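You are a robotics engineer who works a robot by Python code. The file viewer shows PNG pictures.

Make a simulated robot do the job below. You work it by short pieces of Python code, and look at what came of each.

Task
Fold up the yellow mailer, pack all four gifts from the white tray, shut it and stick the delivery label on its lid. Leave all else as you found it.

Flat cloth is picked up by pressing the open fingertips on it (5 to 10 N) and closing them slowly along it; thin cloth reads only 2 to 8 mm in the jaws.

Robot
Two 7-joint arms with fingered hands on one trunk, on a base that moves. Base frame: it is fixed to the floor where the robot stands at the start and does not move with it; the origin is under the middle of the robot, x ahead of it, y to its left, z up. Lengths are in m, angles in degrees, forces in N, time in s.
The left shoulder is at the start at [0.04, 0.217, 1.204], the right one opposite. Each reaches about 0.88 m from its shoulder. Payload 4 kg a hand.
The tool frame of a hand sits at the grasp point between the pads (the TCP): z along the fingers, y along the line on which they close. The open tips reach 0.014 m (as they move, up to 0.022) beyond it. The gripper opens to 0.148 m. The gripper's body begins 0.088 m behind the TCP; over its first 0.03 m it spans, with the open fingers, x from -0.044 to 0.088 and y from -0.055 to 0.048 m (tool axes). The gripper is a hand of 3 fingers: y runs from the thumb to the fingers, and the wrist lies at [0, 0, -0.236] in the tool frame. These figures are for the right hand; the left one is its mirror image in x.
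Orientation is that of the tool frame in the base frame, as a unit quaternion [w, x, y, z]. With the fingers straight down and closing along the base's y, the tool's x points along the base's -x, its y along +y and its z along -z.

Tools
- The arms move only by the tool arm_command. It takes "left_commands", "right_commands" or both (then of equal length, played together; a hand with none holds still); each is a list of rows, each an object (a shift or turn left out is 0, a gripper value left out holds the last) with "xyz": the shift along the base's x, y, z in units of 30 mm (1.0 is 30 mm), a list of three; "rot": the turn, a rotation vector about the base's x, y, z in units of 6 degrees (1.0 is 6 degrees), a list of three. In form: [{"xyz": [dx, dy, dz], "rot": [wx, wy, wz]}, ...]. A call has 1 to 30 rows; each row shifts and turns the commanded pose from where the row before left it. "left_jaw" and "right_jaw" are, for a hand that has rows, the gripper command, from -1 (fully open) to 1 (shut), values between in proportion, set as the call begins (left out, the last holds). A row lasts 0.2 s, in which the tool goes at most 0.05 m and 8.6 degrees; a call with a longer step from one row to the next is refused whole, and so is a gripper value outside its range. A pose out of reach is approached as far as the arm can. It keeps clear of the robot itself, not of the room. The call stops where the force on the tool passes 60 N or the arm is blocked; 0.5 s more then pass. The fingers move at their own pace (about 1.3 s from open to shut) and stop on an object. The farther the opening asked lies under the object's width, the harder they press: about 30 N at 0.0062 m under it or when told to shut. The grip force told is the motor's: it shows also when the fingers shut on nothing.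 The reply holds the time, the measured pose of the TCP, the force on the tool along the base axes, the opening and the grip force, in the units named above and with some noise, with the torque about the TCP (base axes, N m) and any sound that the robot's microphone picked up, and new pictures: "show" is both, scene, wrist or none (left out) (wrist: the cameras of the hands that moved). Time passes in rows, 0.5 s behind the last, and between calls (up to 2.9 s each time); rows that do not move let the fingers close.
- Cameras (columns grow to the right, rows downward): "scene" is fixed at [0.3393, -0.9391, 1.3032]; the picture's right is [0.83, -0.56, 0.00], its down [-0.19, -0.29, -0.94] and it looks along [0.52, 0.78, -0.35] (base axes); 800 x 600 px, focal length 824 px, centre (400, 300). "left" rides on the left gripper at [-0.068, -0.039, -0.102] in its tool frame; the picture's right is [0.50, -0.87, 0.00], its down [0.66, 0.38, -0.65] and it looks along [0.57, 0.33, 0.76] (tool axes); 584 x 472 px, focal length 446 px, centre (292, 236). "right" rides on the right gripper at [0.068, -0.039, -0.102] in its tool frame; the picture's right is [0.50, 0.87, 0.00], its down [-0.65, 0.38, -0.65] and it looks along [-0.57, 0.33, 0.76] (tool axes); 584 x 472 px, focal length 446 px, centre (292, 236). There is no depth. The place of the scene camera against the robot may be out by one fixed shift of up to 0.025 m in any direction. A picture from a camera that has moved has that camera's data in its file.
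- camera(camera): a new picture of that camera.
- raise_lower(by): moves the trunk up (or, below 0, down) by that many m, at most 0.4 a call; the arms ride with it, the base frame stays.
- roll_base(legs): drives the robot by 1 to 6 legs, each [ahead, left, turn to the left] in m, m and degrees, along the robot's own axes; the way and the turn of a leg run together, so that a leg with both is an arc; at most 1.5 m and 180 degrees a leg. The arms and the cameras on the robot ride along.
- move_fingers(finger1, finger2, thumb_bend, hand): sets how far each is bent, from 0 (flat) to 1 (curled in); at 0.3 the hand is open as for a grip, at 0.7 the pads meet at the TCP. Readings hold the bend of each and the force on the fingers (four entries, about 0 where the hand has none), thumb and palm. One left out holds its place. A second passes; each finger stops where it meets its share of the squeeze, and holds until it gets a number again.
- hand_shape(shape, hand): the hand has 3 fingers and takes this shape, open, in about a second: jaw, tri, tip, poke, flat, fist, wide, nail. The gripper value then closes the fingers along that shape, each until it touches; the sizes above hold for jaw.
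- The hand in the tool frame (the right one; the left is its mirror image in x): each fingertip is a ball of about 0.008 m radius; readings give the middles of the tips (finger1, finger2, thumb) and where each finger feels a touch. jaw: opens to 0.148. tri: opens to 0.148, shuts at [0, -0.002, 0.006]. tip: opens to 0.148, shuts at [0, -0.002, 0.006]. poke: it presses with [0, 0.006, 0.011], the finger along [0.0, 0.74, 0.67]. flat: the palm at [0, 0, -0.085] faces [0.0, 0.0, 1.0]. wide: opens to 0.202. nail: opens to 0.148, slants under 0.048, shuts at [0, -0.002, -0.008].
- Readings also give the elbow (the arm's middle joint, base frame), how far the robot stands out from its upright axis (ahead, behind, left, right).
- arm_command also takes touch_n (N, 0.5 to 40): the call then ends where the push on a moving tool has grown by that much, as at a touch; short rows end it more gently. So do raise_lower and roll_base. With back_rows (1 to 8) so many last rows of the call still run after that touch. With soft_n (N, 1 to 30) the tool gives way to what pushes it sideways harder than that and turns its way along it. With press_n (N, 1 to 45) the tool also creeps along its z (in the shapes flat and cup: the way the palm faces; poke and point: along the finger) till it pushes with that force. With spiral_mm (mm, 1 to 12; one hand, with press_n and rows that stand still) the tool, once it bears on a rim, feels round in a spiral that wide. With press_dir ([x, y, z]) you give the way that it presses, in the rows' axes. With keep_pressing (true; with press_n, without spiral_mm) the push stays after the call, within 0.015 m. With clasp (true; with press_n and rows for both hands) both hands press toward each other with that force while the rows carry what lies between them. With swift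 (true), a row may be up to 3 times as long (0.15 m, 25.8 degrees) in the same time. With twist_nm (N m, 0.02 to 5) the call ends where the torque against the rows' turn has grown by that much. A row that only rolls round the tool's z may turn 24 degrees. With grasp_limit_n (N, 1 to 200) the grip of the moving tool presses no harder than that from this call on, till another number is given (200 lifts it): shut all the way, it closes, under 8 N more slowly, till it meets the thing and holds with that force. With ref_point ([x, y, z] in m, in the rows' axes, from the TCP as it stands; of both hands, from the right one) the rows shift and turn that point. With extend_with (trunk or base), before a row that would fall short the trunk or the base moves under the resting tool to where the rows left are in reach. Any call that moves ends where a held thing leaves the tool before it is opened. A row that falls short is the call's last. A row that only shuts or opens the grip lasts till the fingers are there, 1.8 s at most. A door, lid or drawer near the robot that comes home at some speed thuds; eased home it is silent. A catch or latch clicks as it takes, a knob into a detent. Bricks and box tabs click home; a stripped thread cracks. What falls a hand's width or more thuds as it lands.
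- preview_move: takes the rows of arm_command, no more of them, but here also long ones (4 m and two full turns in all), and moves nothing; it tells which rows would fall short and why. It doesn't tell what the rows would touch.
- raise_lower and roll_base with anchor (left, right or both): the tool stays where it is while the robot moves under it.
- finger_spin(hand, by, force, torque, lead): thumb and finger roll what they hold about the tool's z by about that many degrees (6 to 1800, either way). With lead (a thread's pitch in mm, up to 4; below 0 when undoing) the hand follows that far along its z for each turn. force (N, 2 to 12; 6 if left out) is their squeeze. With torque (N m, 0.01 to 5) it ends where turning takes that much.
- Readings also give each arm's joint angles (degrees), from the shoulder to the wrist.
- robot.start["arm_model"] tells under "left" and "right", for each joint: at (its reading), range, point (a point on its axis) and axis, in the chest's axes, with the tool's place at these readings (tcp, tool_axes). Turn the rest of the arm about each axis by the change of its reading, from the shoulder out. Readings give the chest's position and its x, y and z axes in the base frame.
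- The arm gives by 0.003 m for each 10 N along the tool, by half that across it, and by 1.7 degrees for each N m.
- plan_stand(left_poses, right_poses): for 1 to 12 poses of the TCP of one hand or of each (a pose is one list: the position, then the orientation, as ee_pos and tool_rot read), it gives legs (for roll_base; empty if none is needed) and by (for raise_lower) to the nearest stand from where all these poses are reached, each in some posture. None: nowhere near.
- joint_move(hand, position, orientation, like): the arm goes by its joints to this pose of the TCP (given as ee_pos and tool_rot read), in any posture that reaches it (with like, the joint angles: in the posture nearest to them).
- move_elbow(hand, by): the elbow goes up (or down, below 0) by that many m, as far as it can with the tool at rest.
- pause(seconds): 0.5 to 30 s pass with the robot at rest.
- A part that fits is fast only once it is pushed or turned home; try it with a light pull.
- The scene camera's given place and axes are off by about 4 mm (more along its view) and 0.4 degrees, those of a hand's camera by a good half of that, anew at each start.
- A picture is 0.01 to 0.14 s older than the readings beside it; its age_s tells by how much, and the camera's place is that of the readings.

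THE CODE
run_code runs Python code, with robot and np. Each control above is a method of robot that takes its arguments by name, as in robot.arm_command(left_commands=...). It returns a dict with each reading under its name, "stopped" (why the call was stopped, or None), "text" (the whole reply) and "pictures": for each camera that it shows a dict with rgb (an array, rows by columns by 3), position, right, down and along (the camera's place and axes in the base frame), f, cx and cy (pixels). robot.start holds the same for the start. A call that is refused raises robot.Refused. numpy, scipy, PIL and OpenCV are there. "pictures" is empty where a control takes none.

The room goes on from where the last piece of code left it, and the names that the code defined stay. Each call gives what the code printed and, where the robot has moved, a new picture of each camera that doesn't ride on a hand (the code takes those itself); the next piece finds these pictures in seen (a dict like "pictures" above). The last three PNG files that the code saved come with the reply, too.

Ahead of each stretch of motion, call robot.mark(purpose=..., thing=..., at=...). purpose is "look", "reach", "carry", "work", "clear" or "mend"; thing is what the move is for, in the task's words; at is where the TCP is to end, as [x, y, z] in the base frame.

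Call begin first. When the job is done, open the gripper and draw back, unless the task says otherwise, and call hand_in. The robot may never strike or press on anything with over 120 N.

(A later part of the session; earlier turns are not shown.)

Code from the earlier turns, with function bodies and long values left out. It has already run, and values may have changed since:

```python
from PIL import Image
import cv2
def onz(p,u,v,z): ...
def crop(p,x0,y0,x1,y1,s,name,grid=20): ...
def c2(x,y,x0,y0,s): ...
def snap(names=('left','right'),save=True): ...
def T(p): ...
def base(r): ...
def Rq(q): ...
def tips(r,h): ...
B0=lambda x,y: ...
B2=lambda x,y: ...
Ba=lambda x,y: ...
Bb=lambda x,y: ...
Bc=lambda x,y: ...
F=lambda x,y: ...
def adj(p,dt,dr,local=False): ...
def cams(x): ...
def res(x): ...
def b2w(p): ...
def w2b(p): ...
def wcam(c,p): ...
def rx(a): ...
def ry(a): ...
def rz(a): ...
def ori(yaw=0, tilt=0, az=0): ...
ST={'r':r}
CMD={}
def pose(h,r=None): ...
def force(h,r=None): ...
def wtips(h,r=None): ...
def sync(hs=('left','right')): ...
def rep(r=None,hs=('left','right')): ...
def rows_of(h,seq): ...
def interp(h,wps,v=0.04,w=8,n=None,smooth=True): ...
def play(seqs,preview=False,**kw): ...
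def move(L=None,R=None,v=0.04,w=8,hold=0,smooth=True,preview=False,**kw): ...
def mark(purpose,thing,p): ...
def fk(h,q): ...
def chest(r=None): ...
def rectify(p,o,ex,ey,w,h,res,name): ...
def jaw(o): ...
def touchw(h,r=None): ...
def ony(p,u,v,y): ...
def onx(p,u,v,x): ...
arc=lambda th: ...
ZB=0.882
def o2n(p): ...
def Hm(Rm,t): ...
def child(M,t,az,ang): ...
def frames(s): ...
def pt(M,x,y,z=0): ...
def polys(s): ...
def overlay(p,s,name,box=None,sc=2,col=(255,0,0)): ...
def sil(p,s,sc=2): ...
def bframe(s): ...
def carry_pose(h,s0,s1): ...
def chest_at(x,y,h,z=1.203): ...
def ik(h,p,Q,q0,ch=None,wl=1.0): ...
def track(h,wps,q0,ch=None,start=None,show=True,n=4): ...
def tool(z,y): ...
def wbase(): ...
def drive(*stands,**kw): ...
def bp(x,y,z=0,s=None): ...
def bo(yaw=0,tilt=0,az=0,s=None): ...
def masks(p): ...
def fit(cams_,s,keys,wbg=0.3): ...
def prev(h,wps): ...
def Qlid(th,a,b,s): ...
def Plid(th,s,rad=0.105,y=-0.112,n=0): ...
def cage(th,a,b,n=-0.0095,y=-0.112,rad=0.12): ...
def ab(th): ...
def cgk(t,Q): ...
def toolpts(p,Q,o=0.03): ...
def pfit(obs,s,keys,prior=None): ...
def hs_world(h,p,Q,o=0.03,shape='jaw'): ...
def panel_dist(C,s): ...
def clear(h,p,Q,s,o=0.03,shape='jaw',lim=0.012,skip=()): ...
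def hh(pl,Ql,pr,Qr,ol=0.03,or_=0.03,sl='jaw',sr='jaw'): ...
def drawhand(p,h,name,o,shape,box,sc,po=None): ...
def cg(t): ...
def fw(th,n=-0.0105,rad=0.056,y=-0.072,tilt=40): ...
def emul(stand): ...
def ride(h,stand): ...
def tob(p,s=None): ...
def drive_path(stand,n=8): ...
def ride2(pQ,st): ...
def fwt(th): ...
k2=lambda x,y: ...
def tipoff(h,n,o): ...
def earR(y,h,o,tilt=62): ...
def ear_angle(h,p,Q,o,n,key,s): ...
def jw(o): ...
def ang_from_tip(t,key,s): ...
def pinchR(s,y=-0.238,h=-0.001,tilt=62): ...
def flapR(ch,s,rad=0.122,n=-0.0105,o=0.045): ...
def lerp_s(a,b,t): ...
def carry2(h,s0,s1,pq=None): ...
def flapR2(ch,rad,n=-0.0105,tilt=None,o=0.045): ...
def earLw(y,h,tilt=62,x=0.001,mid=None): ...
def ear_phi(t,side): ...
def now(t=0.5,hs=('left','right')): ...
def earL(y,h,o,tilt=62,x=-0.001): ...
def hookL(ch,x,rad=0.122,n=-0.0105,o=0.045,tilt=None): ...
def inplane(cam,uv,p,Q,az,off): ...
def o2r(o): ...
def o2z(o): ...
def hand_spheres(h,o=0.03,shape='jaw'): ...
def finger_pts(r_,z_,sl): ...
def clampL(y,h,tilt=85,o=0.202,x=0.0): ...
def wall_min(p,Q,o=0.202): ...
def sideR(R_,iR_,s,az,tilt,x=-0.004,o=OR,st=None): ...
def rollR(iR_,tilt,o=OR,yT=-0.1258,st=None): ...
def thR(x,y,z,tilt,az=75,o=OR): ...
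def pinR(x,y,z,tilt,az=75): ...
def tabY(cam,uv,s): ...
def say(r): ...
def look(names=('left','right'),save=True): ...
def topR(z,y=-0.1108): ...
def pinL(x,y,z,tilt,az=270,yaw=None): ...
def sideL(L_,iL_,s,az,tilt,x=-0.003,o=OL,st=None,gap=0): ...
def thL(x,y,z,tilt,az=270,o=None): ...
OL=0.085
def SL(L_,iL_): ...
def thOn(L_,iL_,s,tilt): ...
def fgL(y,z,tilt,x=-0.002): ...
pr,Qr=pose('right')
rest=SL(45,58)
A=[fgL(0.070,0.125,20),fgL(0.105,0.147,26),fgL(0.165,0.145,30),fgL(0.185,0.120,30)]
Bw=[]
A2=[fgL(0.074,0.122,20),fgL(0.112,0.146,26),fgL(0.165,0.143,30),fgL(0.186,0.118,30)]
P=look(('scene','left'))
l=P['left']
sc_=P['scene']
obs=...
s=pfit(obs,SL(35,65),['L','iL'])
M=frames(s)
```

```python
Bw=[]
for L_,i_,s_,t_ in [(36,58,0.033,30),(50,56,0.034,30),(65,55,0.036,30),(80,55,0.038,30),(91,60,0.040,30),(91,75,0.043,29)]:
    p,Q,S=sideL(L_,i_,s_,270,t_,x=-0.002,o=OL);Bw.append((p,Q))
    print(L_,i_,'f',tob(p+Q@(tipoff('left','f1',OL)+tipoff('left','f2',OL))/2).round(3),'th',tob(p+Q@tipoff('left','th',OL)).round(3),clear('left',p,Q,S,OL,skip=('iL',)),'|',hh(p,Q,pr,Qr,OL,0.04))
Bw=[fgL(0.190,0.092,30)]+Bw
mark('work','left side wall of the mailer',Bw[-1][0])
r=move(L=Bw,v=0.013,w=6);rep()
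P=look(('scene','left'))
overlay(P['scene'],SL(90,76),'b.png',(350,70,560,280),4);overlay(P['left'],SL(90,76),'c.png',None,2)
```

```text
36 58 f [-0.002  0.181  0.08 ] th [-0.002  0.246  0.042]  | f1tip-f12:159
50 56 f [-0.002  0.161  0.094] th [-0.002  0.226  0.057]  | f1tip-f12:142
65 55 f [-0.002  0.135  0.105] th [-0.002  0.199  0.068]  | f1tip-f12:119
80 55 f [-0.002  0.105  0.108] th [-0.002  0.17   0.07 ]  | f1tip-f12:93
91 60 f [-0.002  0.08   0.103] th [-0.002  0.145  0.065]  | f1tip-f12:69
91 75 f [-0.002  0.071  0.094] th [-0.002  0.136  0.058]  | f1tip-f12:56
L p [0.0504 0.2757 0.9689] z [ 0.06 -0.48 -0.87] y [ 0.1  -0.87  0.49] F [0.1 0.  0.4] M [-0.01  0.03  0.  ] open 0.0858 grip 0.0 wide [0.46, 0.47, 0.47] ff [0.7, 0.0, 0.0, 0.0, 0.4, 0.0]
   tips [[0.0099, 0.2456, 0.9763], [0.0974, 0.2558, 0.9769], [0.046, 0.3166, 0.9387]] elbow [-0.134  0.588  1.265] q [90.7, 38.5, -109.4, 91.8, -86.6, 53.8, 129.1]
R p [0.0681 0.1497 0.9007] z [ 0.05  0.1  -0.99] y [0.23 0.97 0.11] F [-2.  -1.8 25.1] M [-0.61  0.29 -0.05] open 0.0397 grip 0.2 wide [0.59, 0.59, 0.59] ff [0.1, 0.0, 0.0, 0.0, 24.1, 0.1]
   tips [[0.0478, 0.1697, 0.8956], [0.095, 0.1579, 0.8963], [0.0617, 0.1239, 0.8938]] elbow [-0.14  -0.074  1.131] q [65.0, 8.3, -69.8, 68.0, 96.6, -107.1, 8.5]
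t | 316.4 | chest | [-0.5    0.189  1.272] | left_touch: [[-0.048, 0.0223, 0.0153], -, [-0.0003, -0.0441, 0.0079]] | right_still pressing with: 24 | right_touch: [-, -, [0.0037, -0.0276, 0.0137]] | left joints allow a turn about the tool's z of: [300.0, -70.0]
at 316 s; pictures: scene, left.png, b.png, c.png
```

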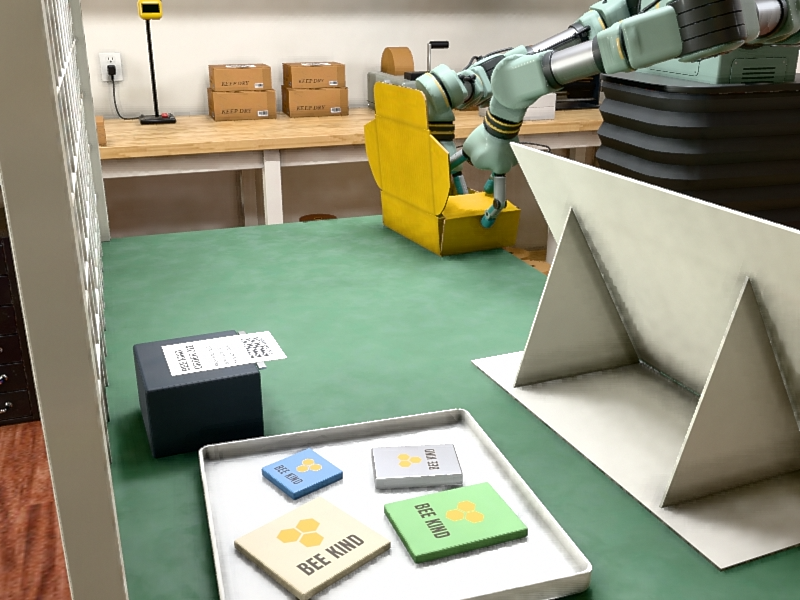

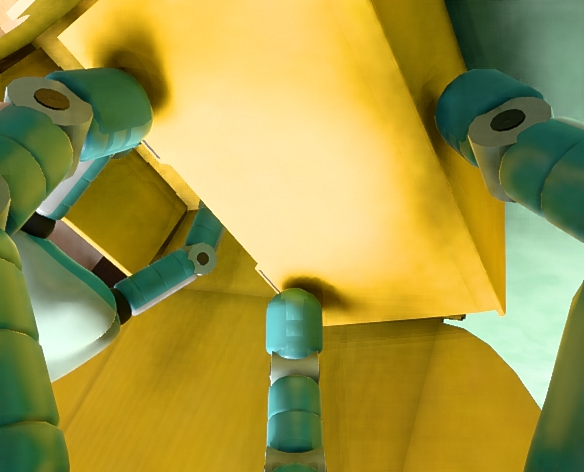

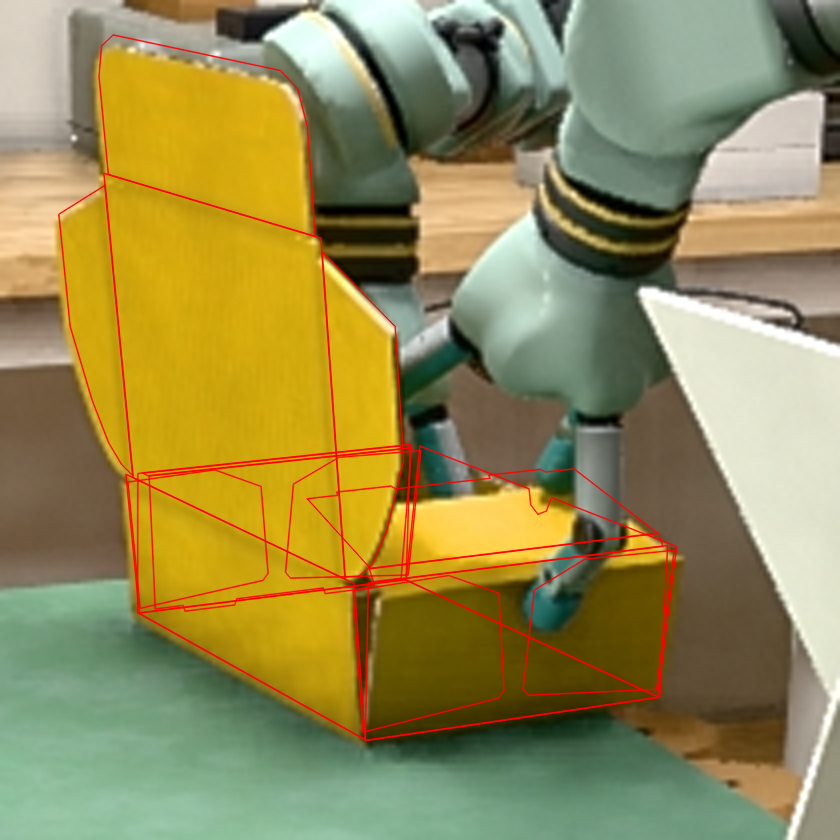

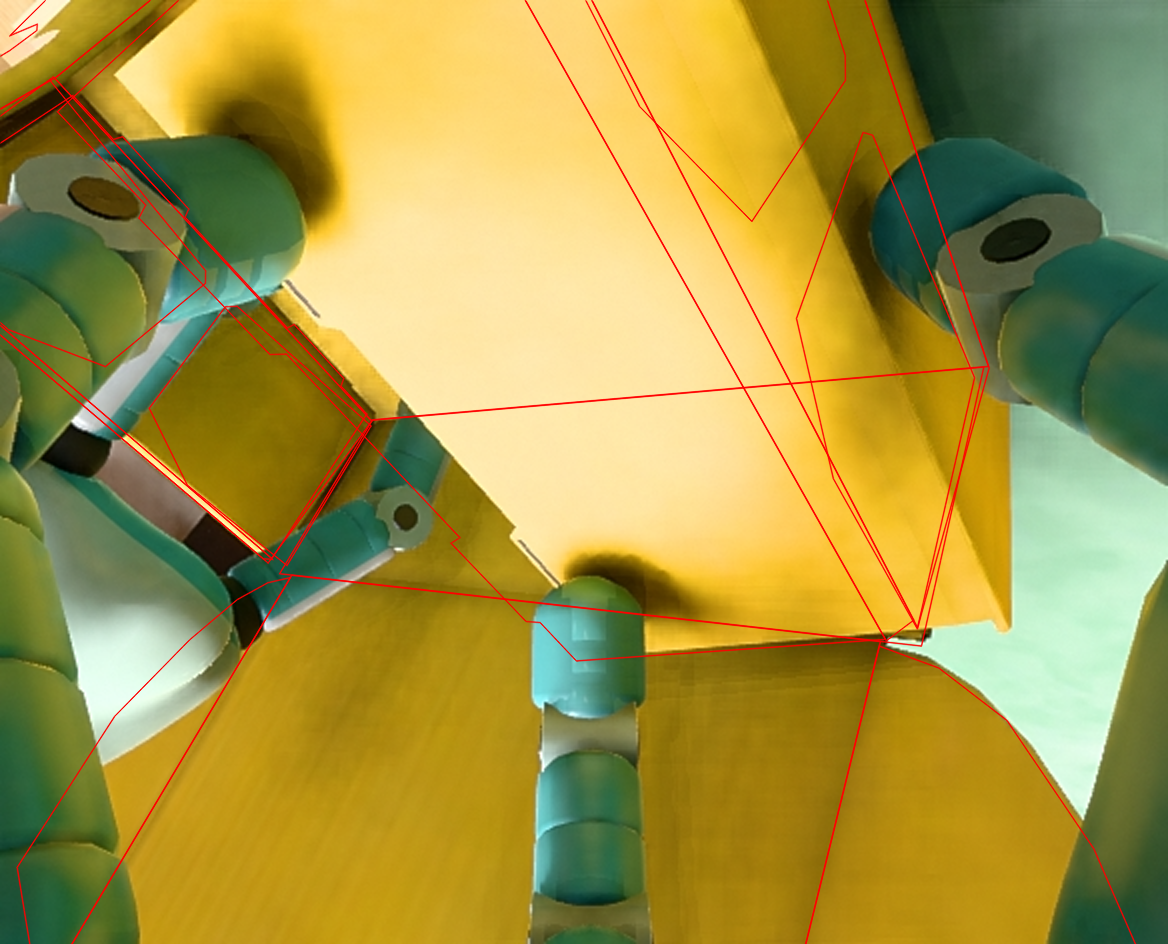

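```python
Cw=[thL(-0.001,0.1265,0.056,30),thL(-0.001,0.126,0.049,27),thL(-0.001,0.1265,0.041,22),thL(-0.001,0.130,0.034,17)]
for (p,Q),i_ in zip(Cw,(77,90,105,119)):
    print('f',tob(p+Q@(tipoff('left','f1',OL)+tipoff('left','f2',OL))/2).round(3),clear('left',p,Q,SL(90,i_),OL),'|',hh(p,Q,pr,Qr,OL,0.04))
mark('work','left side wall of the mailer',Cw[-1][0])
r=move(L=Cw,v=0.007,w=4,touch_n=14);rep()
P=look(('scene','left'))
overlay(P['scene'],SL(88,120),'b.png',(350,70,560,280),4);overlay(P['left'],SL(88,120),'c.png',None,2)
```

```text
f [-0.001  0.062  0.094] iL-f1tip:-2 iL-f2tip:-2 iL-f10:1 iL-f20:1 L-thtip:1 L-th0:5 eFL-thtip:6 eBL-thtip:8 eFL-th0:9 sL-thtip:9 sL-th0:10 eBL-th0:10 | f1tip-f12:48
f [-0.001  0.059  0.083] iL-f1tip:-0 iL-f2tip:-0 L-thtip:1 iL-f10:3 iL-f20:3 L-th0:4 eFL-thtip:5 eBL-thtip:7 eFL-th0:8 eBL-th0:9 | f1tip-f12:41
f [-0.001  0.057  0.069] iL-f1tip:0 iL-f2tip:0 L-thtip:1 iL-f10:3 iL-f20:3 L-th0:4 eFL-thtip:6 eBL-thtip:7 eFL-th0:8 eBL-th0:9 | f1tip-f12:35
f [-0.001  0.058  0.056] iL-f1tip:1 iL-f2tip:1 iL-f10:3 iL-f20:3 L-thtip:5 L-th0:8 eFL-thtip:9 eBL-thtip:9 eFL-th0:11 | f1tip-f12:36
L p [0.053  0.2629 0.9352] z [ 0.03 -0.29 -0.96] y [ 0.11 -0.95  0.3 ] F [ 0.5 -0.4  1.9] M [-0.03 -0.01 -0.02] open 0.0858 grip 0.1 wide [0.47, 0.47, 0.47] ff [1.2, 1.1, 0.0, 0.0, 0.1, 0.0]
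   tips [[0.0126, 0.2319, 0.9371], [0.0997, 0.2426, 0.9374], [0.048, 0.3092, 0.9142]] elbow [-0.109  0.536  1.278] q [92.7, 29.1, -115.8, 87.4, -93.4, 58.5, 136.3]
R p [0.0681 0.1496 0.9006] z [ 0.05  0.11 -0.99] y [0.23 0.97 0.11] F [-2.9 -0.4 24.6] M [-0.62  0.25 -0.04] open 0.0397 grip 0.1 wide [0.59, 0.59, 0.59] ff [0.0, 0.0, 0.0, 0.1, 24.1, 0.1]
   tips [[0.0478, 0.1696, 0.8956], [0.095, 0.1579, 0.8962], [0.0618, 0.1239, 0.8935]] elbow [-0.14  -0.074  1.131] q [65.0, 8.3, -69.8, 68.1, 96.6, -107.0, 8.5]
t | 318.7 | chest | [-0.5    0.187  1.273] | left_touch: [[-0.047, 0.0219, 0.0155], [0.0478, 0.0216, 0.0143], -] | right_still pressing with: 24 | right_touch: [-, -, [0.0039, -0.0286, 0.013]] | left joints allow a turn about the tool's z of: [300.0, -30.0]
at 319 s; pictures: scene, left.png, b.png, c.png
```

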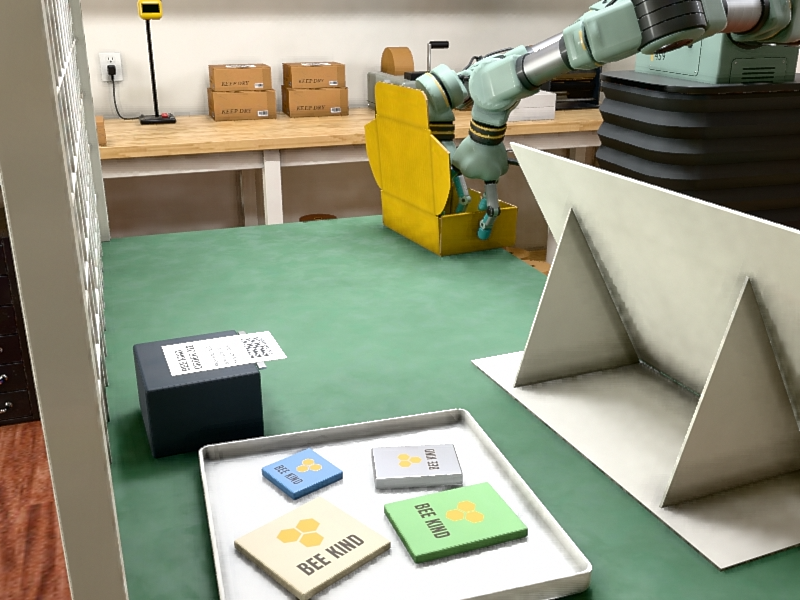

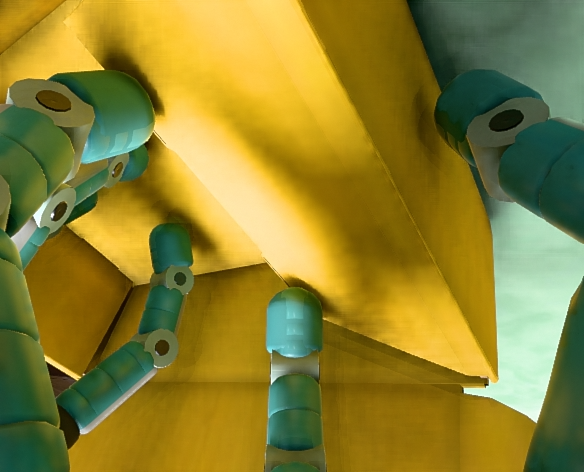

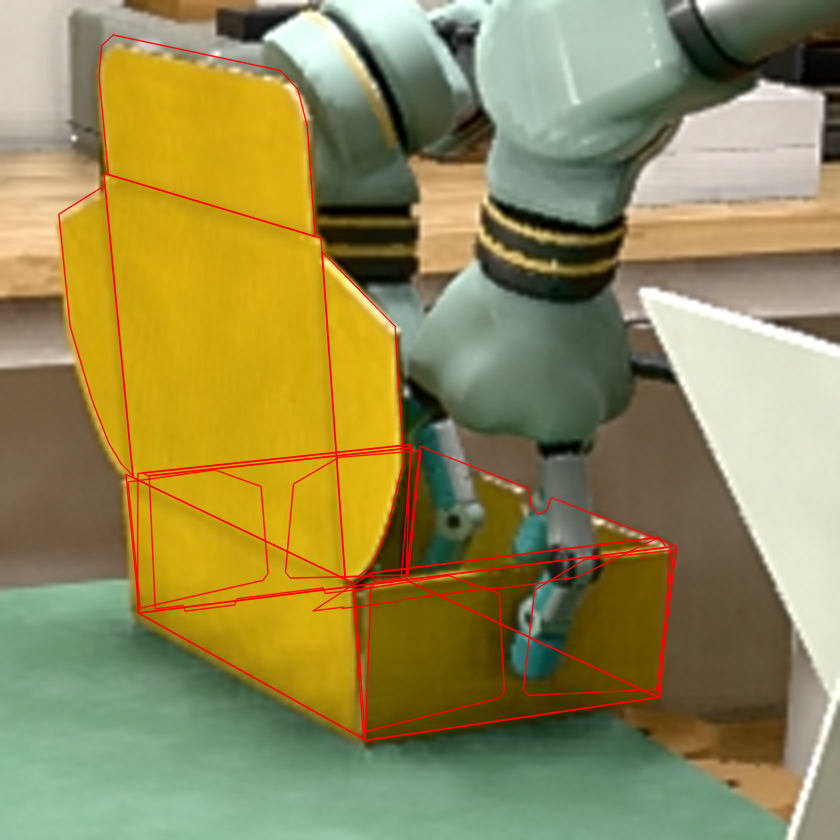

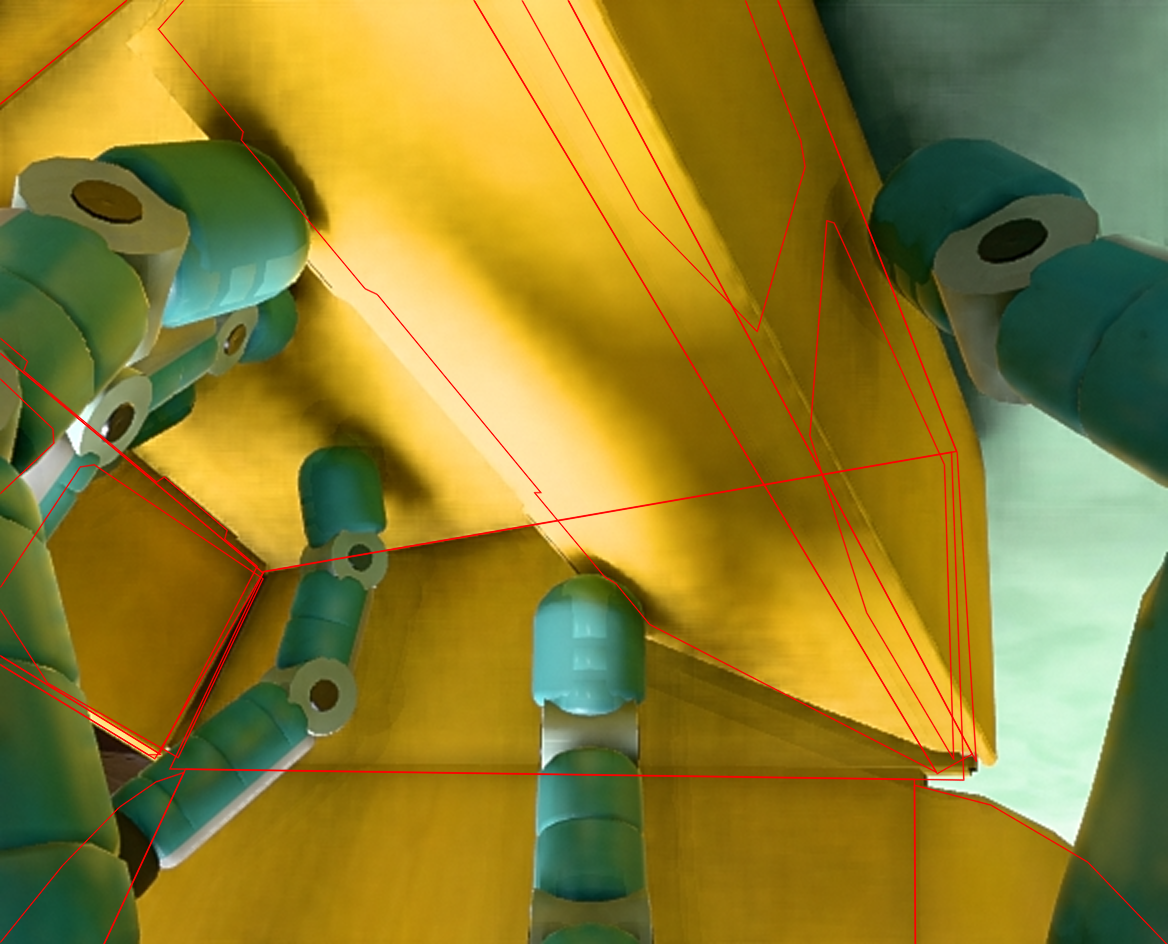

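```python
Dw=[fgL(0.0645,0.043,13),fgL(0.075,0.034,10),fgL(0.088,0.033,8),fgL(0.0995,0.036,7)]
for (p,Q),i_ in zip(Dw,(134,150,165,179)):
    print('th',tob(p+Q@tipoff('left','th',OL)).round(3),clear('left',p,Q,SL(90,i_),OL),'|',hh(p,Q,pr,Qr,OL,0.04))
mark('work','left side wall of the mailer',Dw[-1][0])
r=move(L=Dw,v=0.007,w=4,touch_n=14);rep()
print([tob(t).round(4) for t in wtips('left',ST['r'])])
P=look(('scene','left'))
overlay(P['scene'],SL(90,178),'b.png',(350,70,560,280),4);overlay(P['left'],SL(90,178),'c.png',None,2)
```

```text
th [-0.002  0.138  0.026] iL-f1tip:1 iL-f2tip:1 iL-f10:3 iL-f20:3 | f11-f12:42
th [-0.002  0.149  0.021] iL-f1tip:1 iL-f2tip:1 iL-f10:3 iL-f20:3 iL-f11:12 iL-f21:12 | f11-f12:52
th [-0.002  0.162  0.023] iL-f1tip:1 iL-f2tip:1 iL-f20:2 iL-f10:2 iL-f11:8 iL-f21:8 | f11-f12:64
th [-0.002  0.174  0.027] iL-f1tip:-1 iL-f2tip:-1 iL-f10:-1 iL-f20:-1 iL-f11:1 iL-f21:1 sL-f11:3 sL-f21:3 eFL-f1tip:5 eBL-f2tip:5 eFL-f10:6 eBL-f20:6 eBL-f21:7 eFL-f11:7 L-f1tip:7 L-f2tip:8 L-f10:8 L-f20:8 L-f21:9 L-f11:9 sL-f12:12 sL-f22:12 | f11-f12:74
L p [0.0477 0.3007 0.9182] z [ 0.02 -0.12 -0.99] y [ 0.11 -0.99  0.13] F [ 1.  -8.7 -1.5] M [-0.01 -0.01  0.06] open 0.087 grip 0.1 wide [0.46, 0.46, 0.47] ff [4.2, 3.7, 0.1, 0.1, 0.1, 0.1]
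   tips [[0.0072, 0.2671, 0.9156], [0.0953, 0.2772, 0.9162], [0.0423, 0.3499, 0.9056]] elbow [-0.108  0.528  1.286] q [94.8, 27.5, -121.5, 87.0, -97.2, 63.7, 137.3]
R p [0.0681 0.1495 0.9007] z [ 0.05  0.1  -0.99] y [0.23 0.97 0.11] F [-2.4  0.8 24.1] M [-0.59  0.27 -0.06] open 0.0396 grip 0.0 wide [0.59, 0.59, 0.59] ff [0.0, 0.0, 0.0, 0.1, 24.3, 0.0]
   tips [[0.0477, 0.1695, 0.8957], [0.095, 0.1577, 0.8963], [0.0617, 0.125, 0.8931]] elbow [-0.142 -0.075  1.129] q [65.0, 8.3, -69.8, 68.2, 96.6, -107.0, 8.6]
t | 321.5 | chest | [-0.499  0.187  1.272] | left_touch: [[-0.0436, 0.0224, 0.0077], [0.0443, 0.0216, 0.0072], -] | right_still pressing with: 24 | right_touch: [-, -, [0.004, -0.0284, 0.0141]] | left joints allow a turn about the tool's z of: [300.0, -40.0]
[array([-0.0444,  0.0907,  0.0336]), array([0.0443, 0.0907, 0.0342]), array([-0.0001,  0.169 ,  0.0236])]
at 322 s; pictures: scene, left.png, b.png, c.png
```

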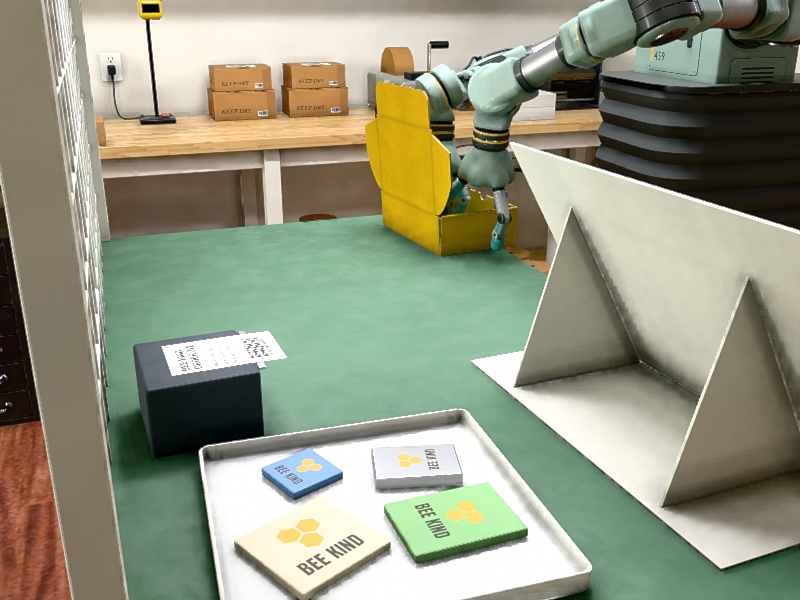

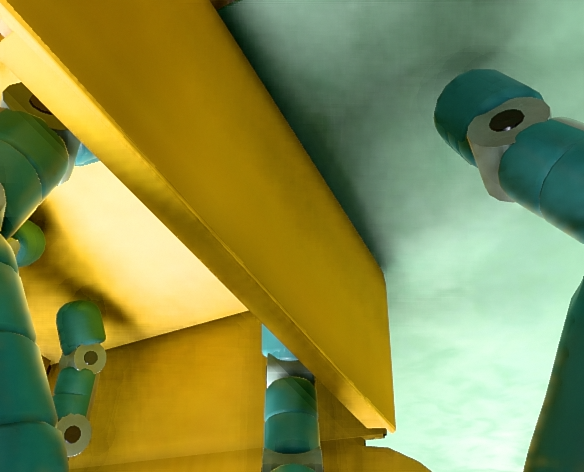

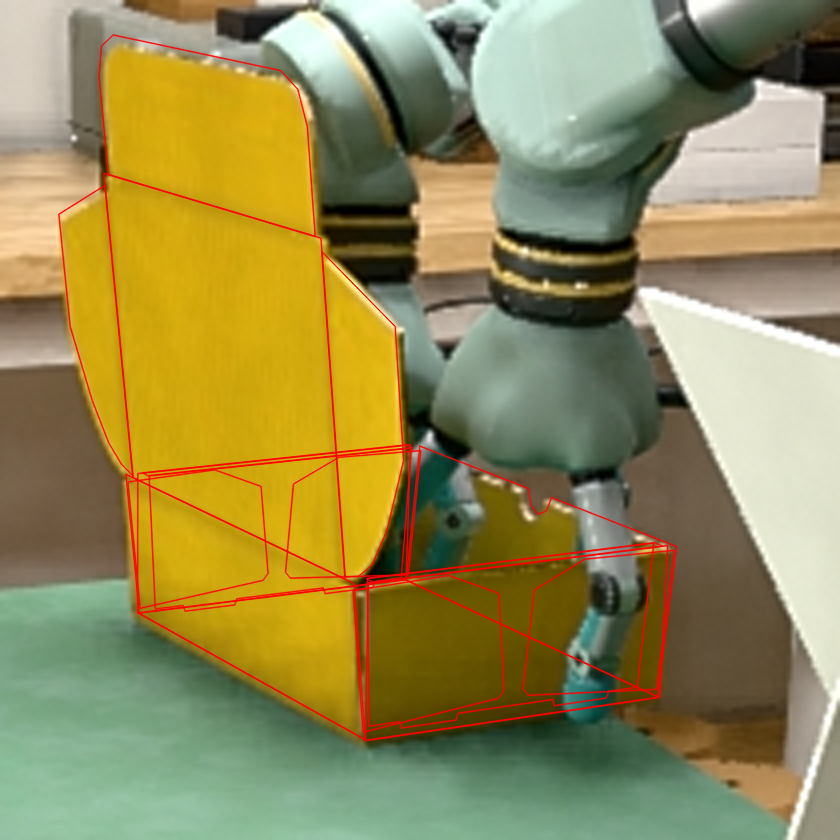

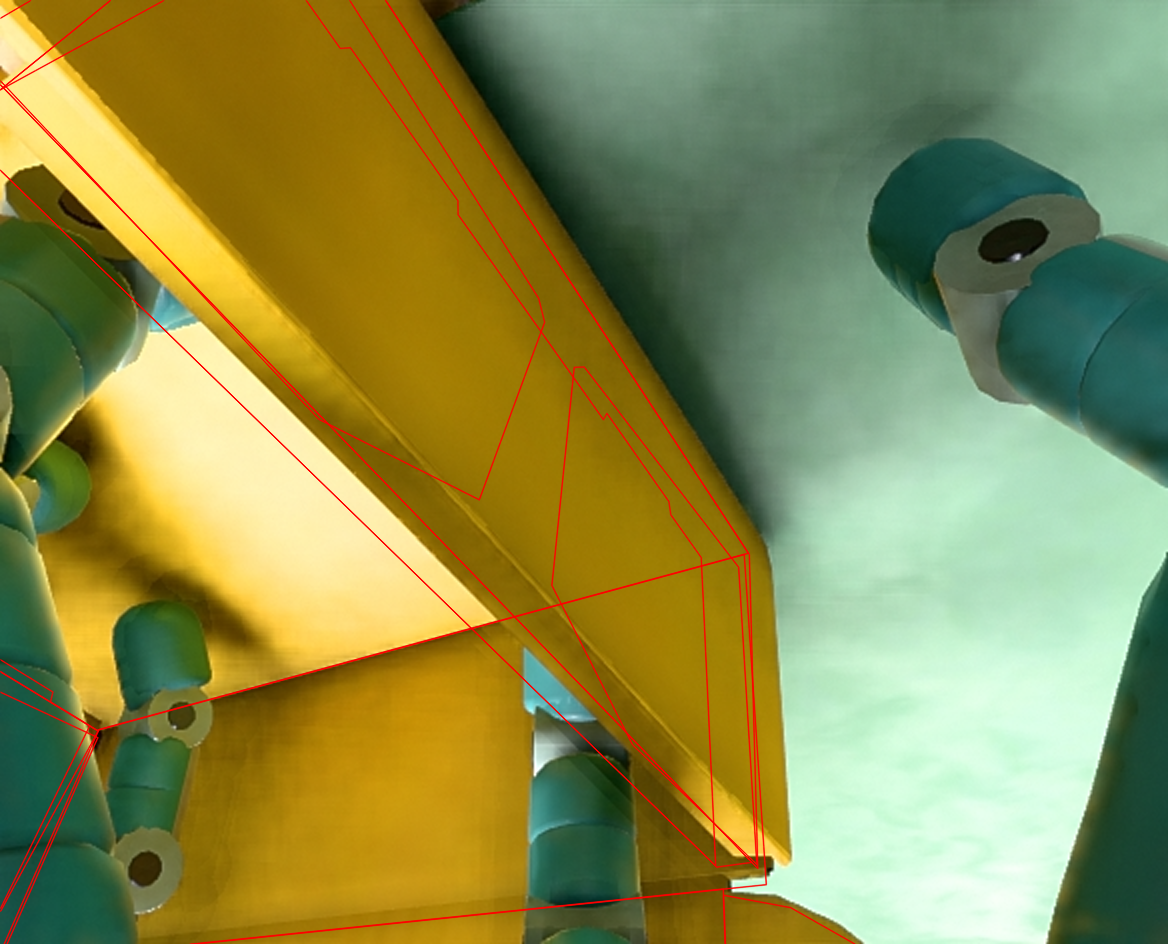

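```python
print(ST['r']['stopped']);print(CMD['left'][0],pose('left')[0],Dw[-1][0])
print(ST['r']['text'][:600])
P=look(('right',));overlay(P['right'],SL(90,170),'c.png',None,2)
```

```text
None
[0.0454 0.306  0.9209] [0.0477 0.3007 0.9182] [0.0454 0.306  0.9209]
clock: 321.5
left_ee_pos: [1.2047, 0.1252, 0.9182]
left_tool_rot: [0.003, 0.066, 0.996, 0.063]
left_ft_force: [1.2, 8.7, -1.5]
left_wrist_torque: [0.01, 0.01, 0.06]
left_opening: 0.087
left_grasp_force: 0.1
left_shape: wide
left_bend: [0.46, 0.46, 0.47]
left_finger forces: [4.2, 3.7, 0.1, 0.1, 0.1, 0.1]
left_fingertips: [[-0.0441, 0.0281, 0.0061], [0.0446, 0.0283, 0.0057], [0.0002, -0.0507, 0.0063]]
left_touch: [[-0.0436, 0.0224, 0.0077], [0.0443, 0.0216, 0.0072], -]
left_joint angles: [94.8, 27.5, -121.5, 87.0, -97.2, 63.7, 137.3]
left_elbow: [1.3001, -0.1334, 1.2862]
right_ee_pos: [1.2219, 0
at 322 s; pictures: right.png, c.png
```

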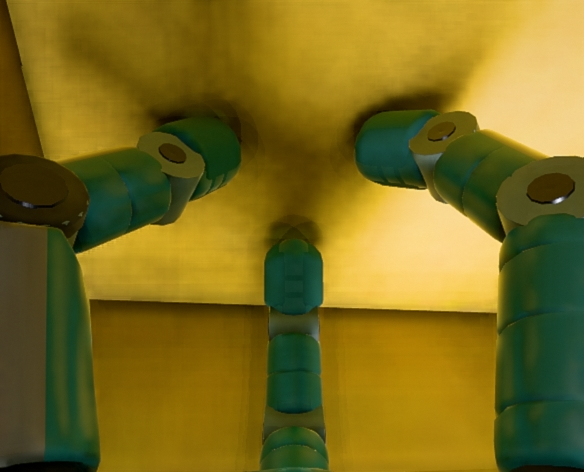

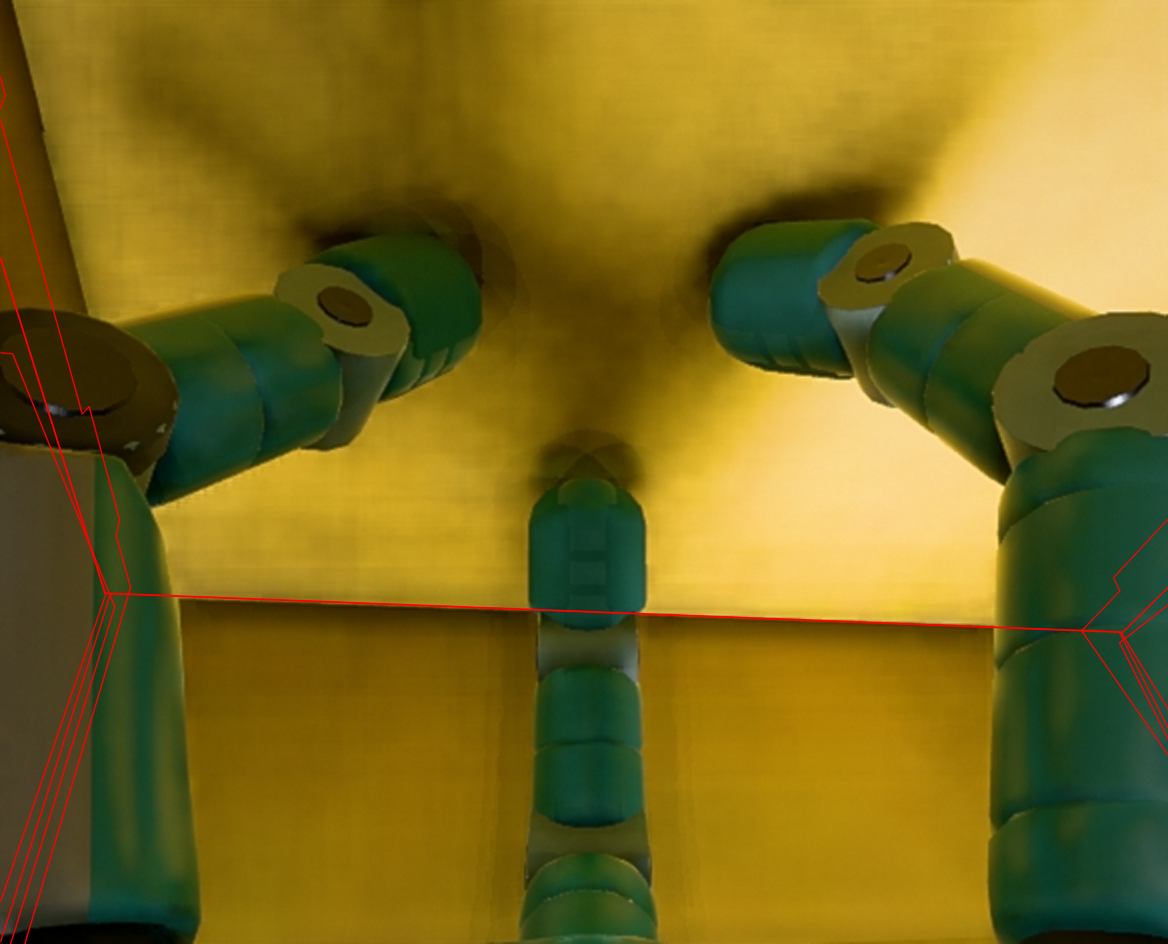

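```python
p=P['right']
im=p['rgb'].astype(float);g=np.clip((im/255)**0.6*255,0,255).astype(np.uint8)
crop(g,0,0,100,170,6,'a.png',10)
for uv in [(7,2),(21,64),(23,68),(44,153)]: print(uv,tob(onz(p,*uv,ZB)).round(4))
```

```text
(7, 2) [-0.0359 -0.105   0.    ]
(21, 64) [-0.0213 -0.1053  0.    ]
(23, 68) [-0.0203 -0.105   0.    ]
(44, 153) [ 0.0054 -0.105   0.    ]
at 322 s; pictures: a.png
```

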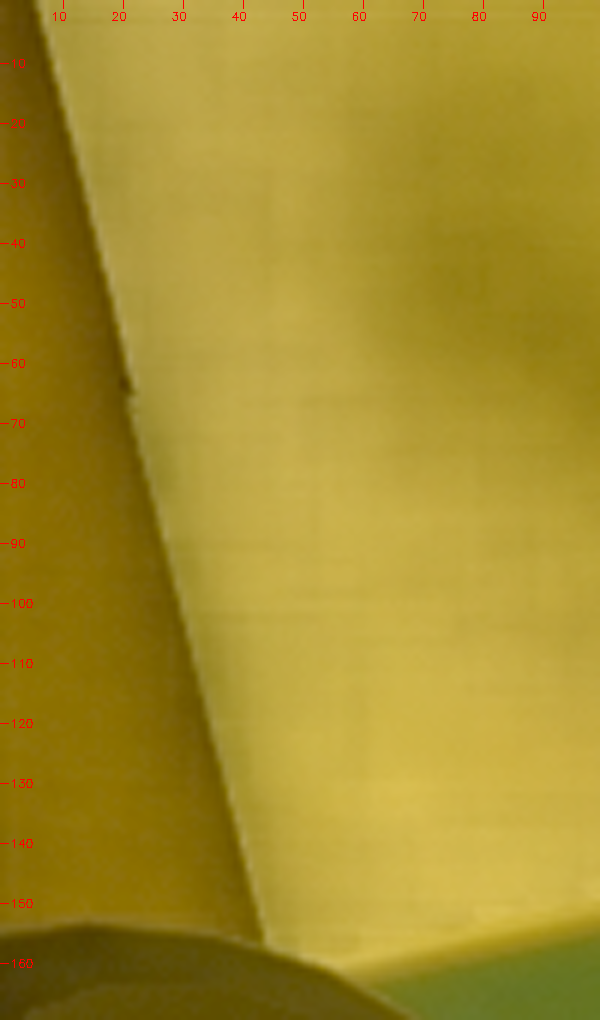

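```python
Ew=[fgL(0.111,0.040,6)]
mark('work','left side wall of the mailer',Ew[-1][0])
r=move(L=Ew,v=0.003,w=4,touch_n=9,hold=1);rep()
print(r['stopped'],[tob(t).round(4) for t in wtips('left',ST['r'])])
P=look(('scene','left','right'),save=False)
overlay(P['scene'],SL(90,178),'b.png',(350,70,560,280),4);overlay(P['left'],SL(90,178),'c.png',None,2)
print(tob(onz(P['right'],44,153,ZB)));crop(P['right'],0,0,300,330,3,'a.png',20)
```

```text
L p [0.0466 0.3107 0.9247] z [ 0.01 -0.11 -0.99] y [ 0.11 -0.99  0.11] F [  1.4 -12.2  -0.3] M [-0.04 -0.    0.16] open 0.0861 grip 0.0 wide [0.47, 0.47, 0.47] ff [7.2, 4.4, 0.0, 0.1, 0.0, 0.0]
   tips [[0.0068, 0.2793, 0.9217], [0.0933, 0.2905, 0.9212], [0.0411, 0.3601, 0.9129]] elbow [-0.109  0.533  1.294] q [96.0, 28.2, -122.2, 88.1, -97.6, 64.7, 137.2]
R p [0.0676 0.1533 0.8974] z [ 0.05  0.12 -0.99] y [0.23 0.96 0.13] F [-0.2  7.4 23.1] M [-0.37  0.23 -0.08] open 0.0401 grip 0.0 wide [0.59, 0.59, 0.6] ff [0.0, 0.0, 0.0, 0.0, 23.2, 0.0]
   tips [[0.0472, 0.1733, 0.8928], [0.0945, 0.1616, 0.8931], [0.0627, 0.1325, 0.8914]] elbow [-0.139 -0.075  1.126] q [64.6, 8.3, -69.6, 68.3, 96.2, -106.1, 8.2]
t | 323.6 | chest | [-0.498  0.187  1.273] | left_touch: [[-0.0445, 0.0212, 0.0065], [0.0437, 0.02, 0.0075], -] | right_still pressing with: 24 | right_touch: [-, -, [0.0035, -0.0233, 0.0115]] | left joints allow a turn about the tool's z of: [300.0, -40.0]
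None [array([-0.0433,  0.1029,  0.0397]), array([0.0439, 0.1042, 0.0392]), array([-0.0001,  0.1793,  0.0309])]
[ 0.0027 -0.1002  0.    ]
at 324 s; pictures: scene, b.png, c.png, a.png
```

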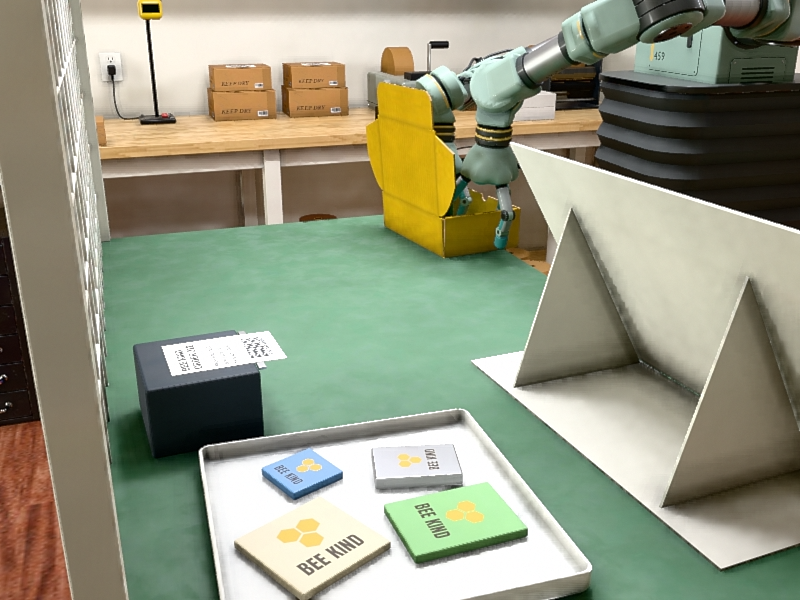

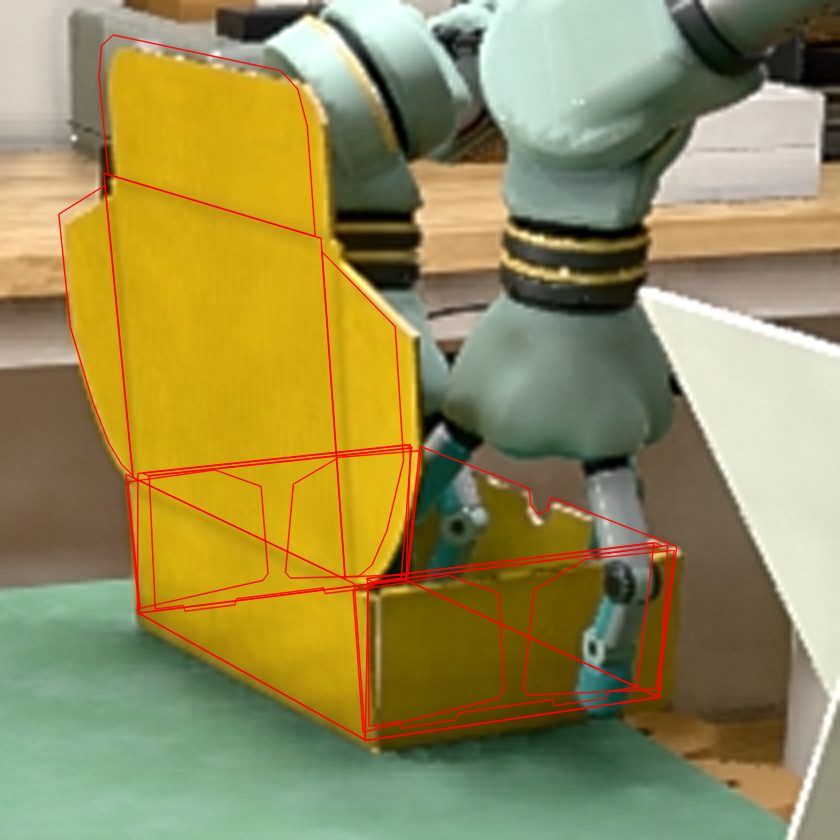

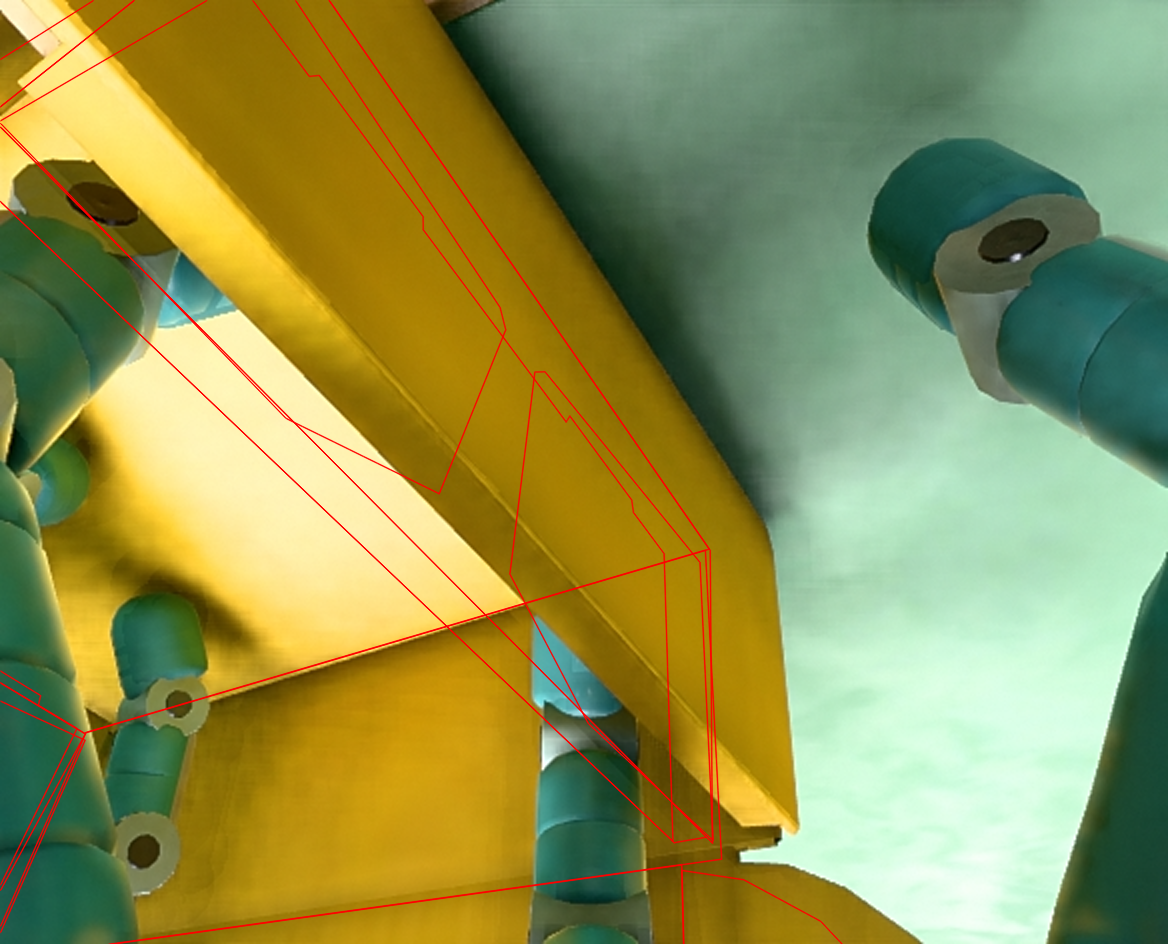

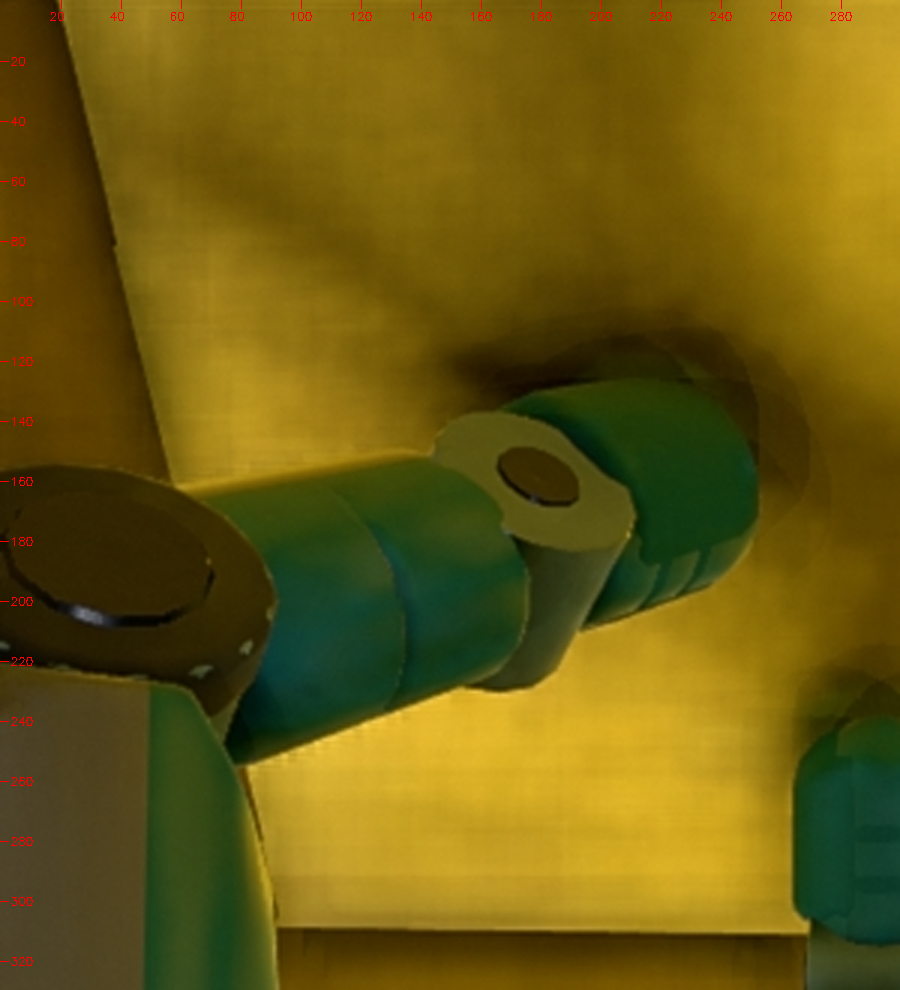

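```python
p=P['right']
for uv in [(20,2),(38,81),(56,155),(92,309),(268,311)]: print(uv,tob(onz(p,*uv,ZB)).round(4))
l=P['left']
for uv in [c2(447,22,0,0,2),c2(768,530,0,0,2),c2(88,731,0,0,2),c2(520,604,0,0,2)]: print(uv,tob(onz(l,*uv,ZB)).round(4))
for uv in [c2(796,830,0,0,2),c2(742,825,0,0,2),c2(20,82,0,0,2),c2(72,0,0,0,2)]: print(uv,tob(onz(l,*uv,ZB+0.070)).round(4))
Image.fromarray(cv2.resize(l['rgb'],None,fx=2,fy=2,interpolation=cv2.INTER_CUBIC)).save('c.png')
crop(P['scene'],410,160,550,270,7,'a.png',10)
```

```text
(20, 2) [-0.0377 -0.0975  0.    ]
(38, 81) [-0.0192 -0.0975  0.    ]
(56, 155) [ 0.003  -0.0971  0.    ]
(92, 309) [ 0.0768 -0.0966  0.    ]
(268, 311) [ 0.0752 -0.0261  0.    ]
(223.0, 10.5) [-0.0486  0.1288  0.    ]
(383.5, 264.5) [0.0734 0.1297 0.    ]
(43.5, 365.0) [ 0.0735 -0.1123  0.    ]
(259.5, 301.5) [0.0737 0.0622 0.    ]
(397.5, 414.5) [0.0722 0.1313 0.07  ]
(370.5, 412.0) [0.0676 0.1235 0.07  ]
(9.5, 40.5) [-0.0721  0.1209  0.07  ]
(35.5, -0.5) [-0.074   0.1301  0.07  ]
at 324 s; pictures: c.png, a.png
```

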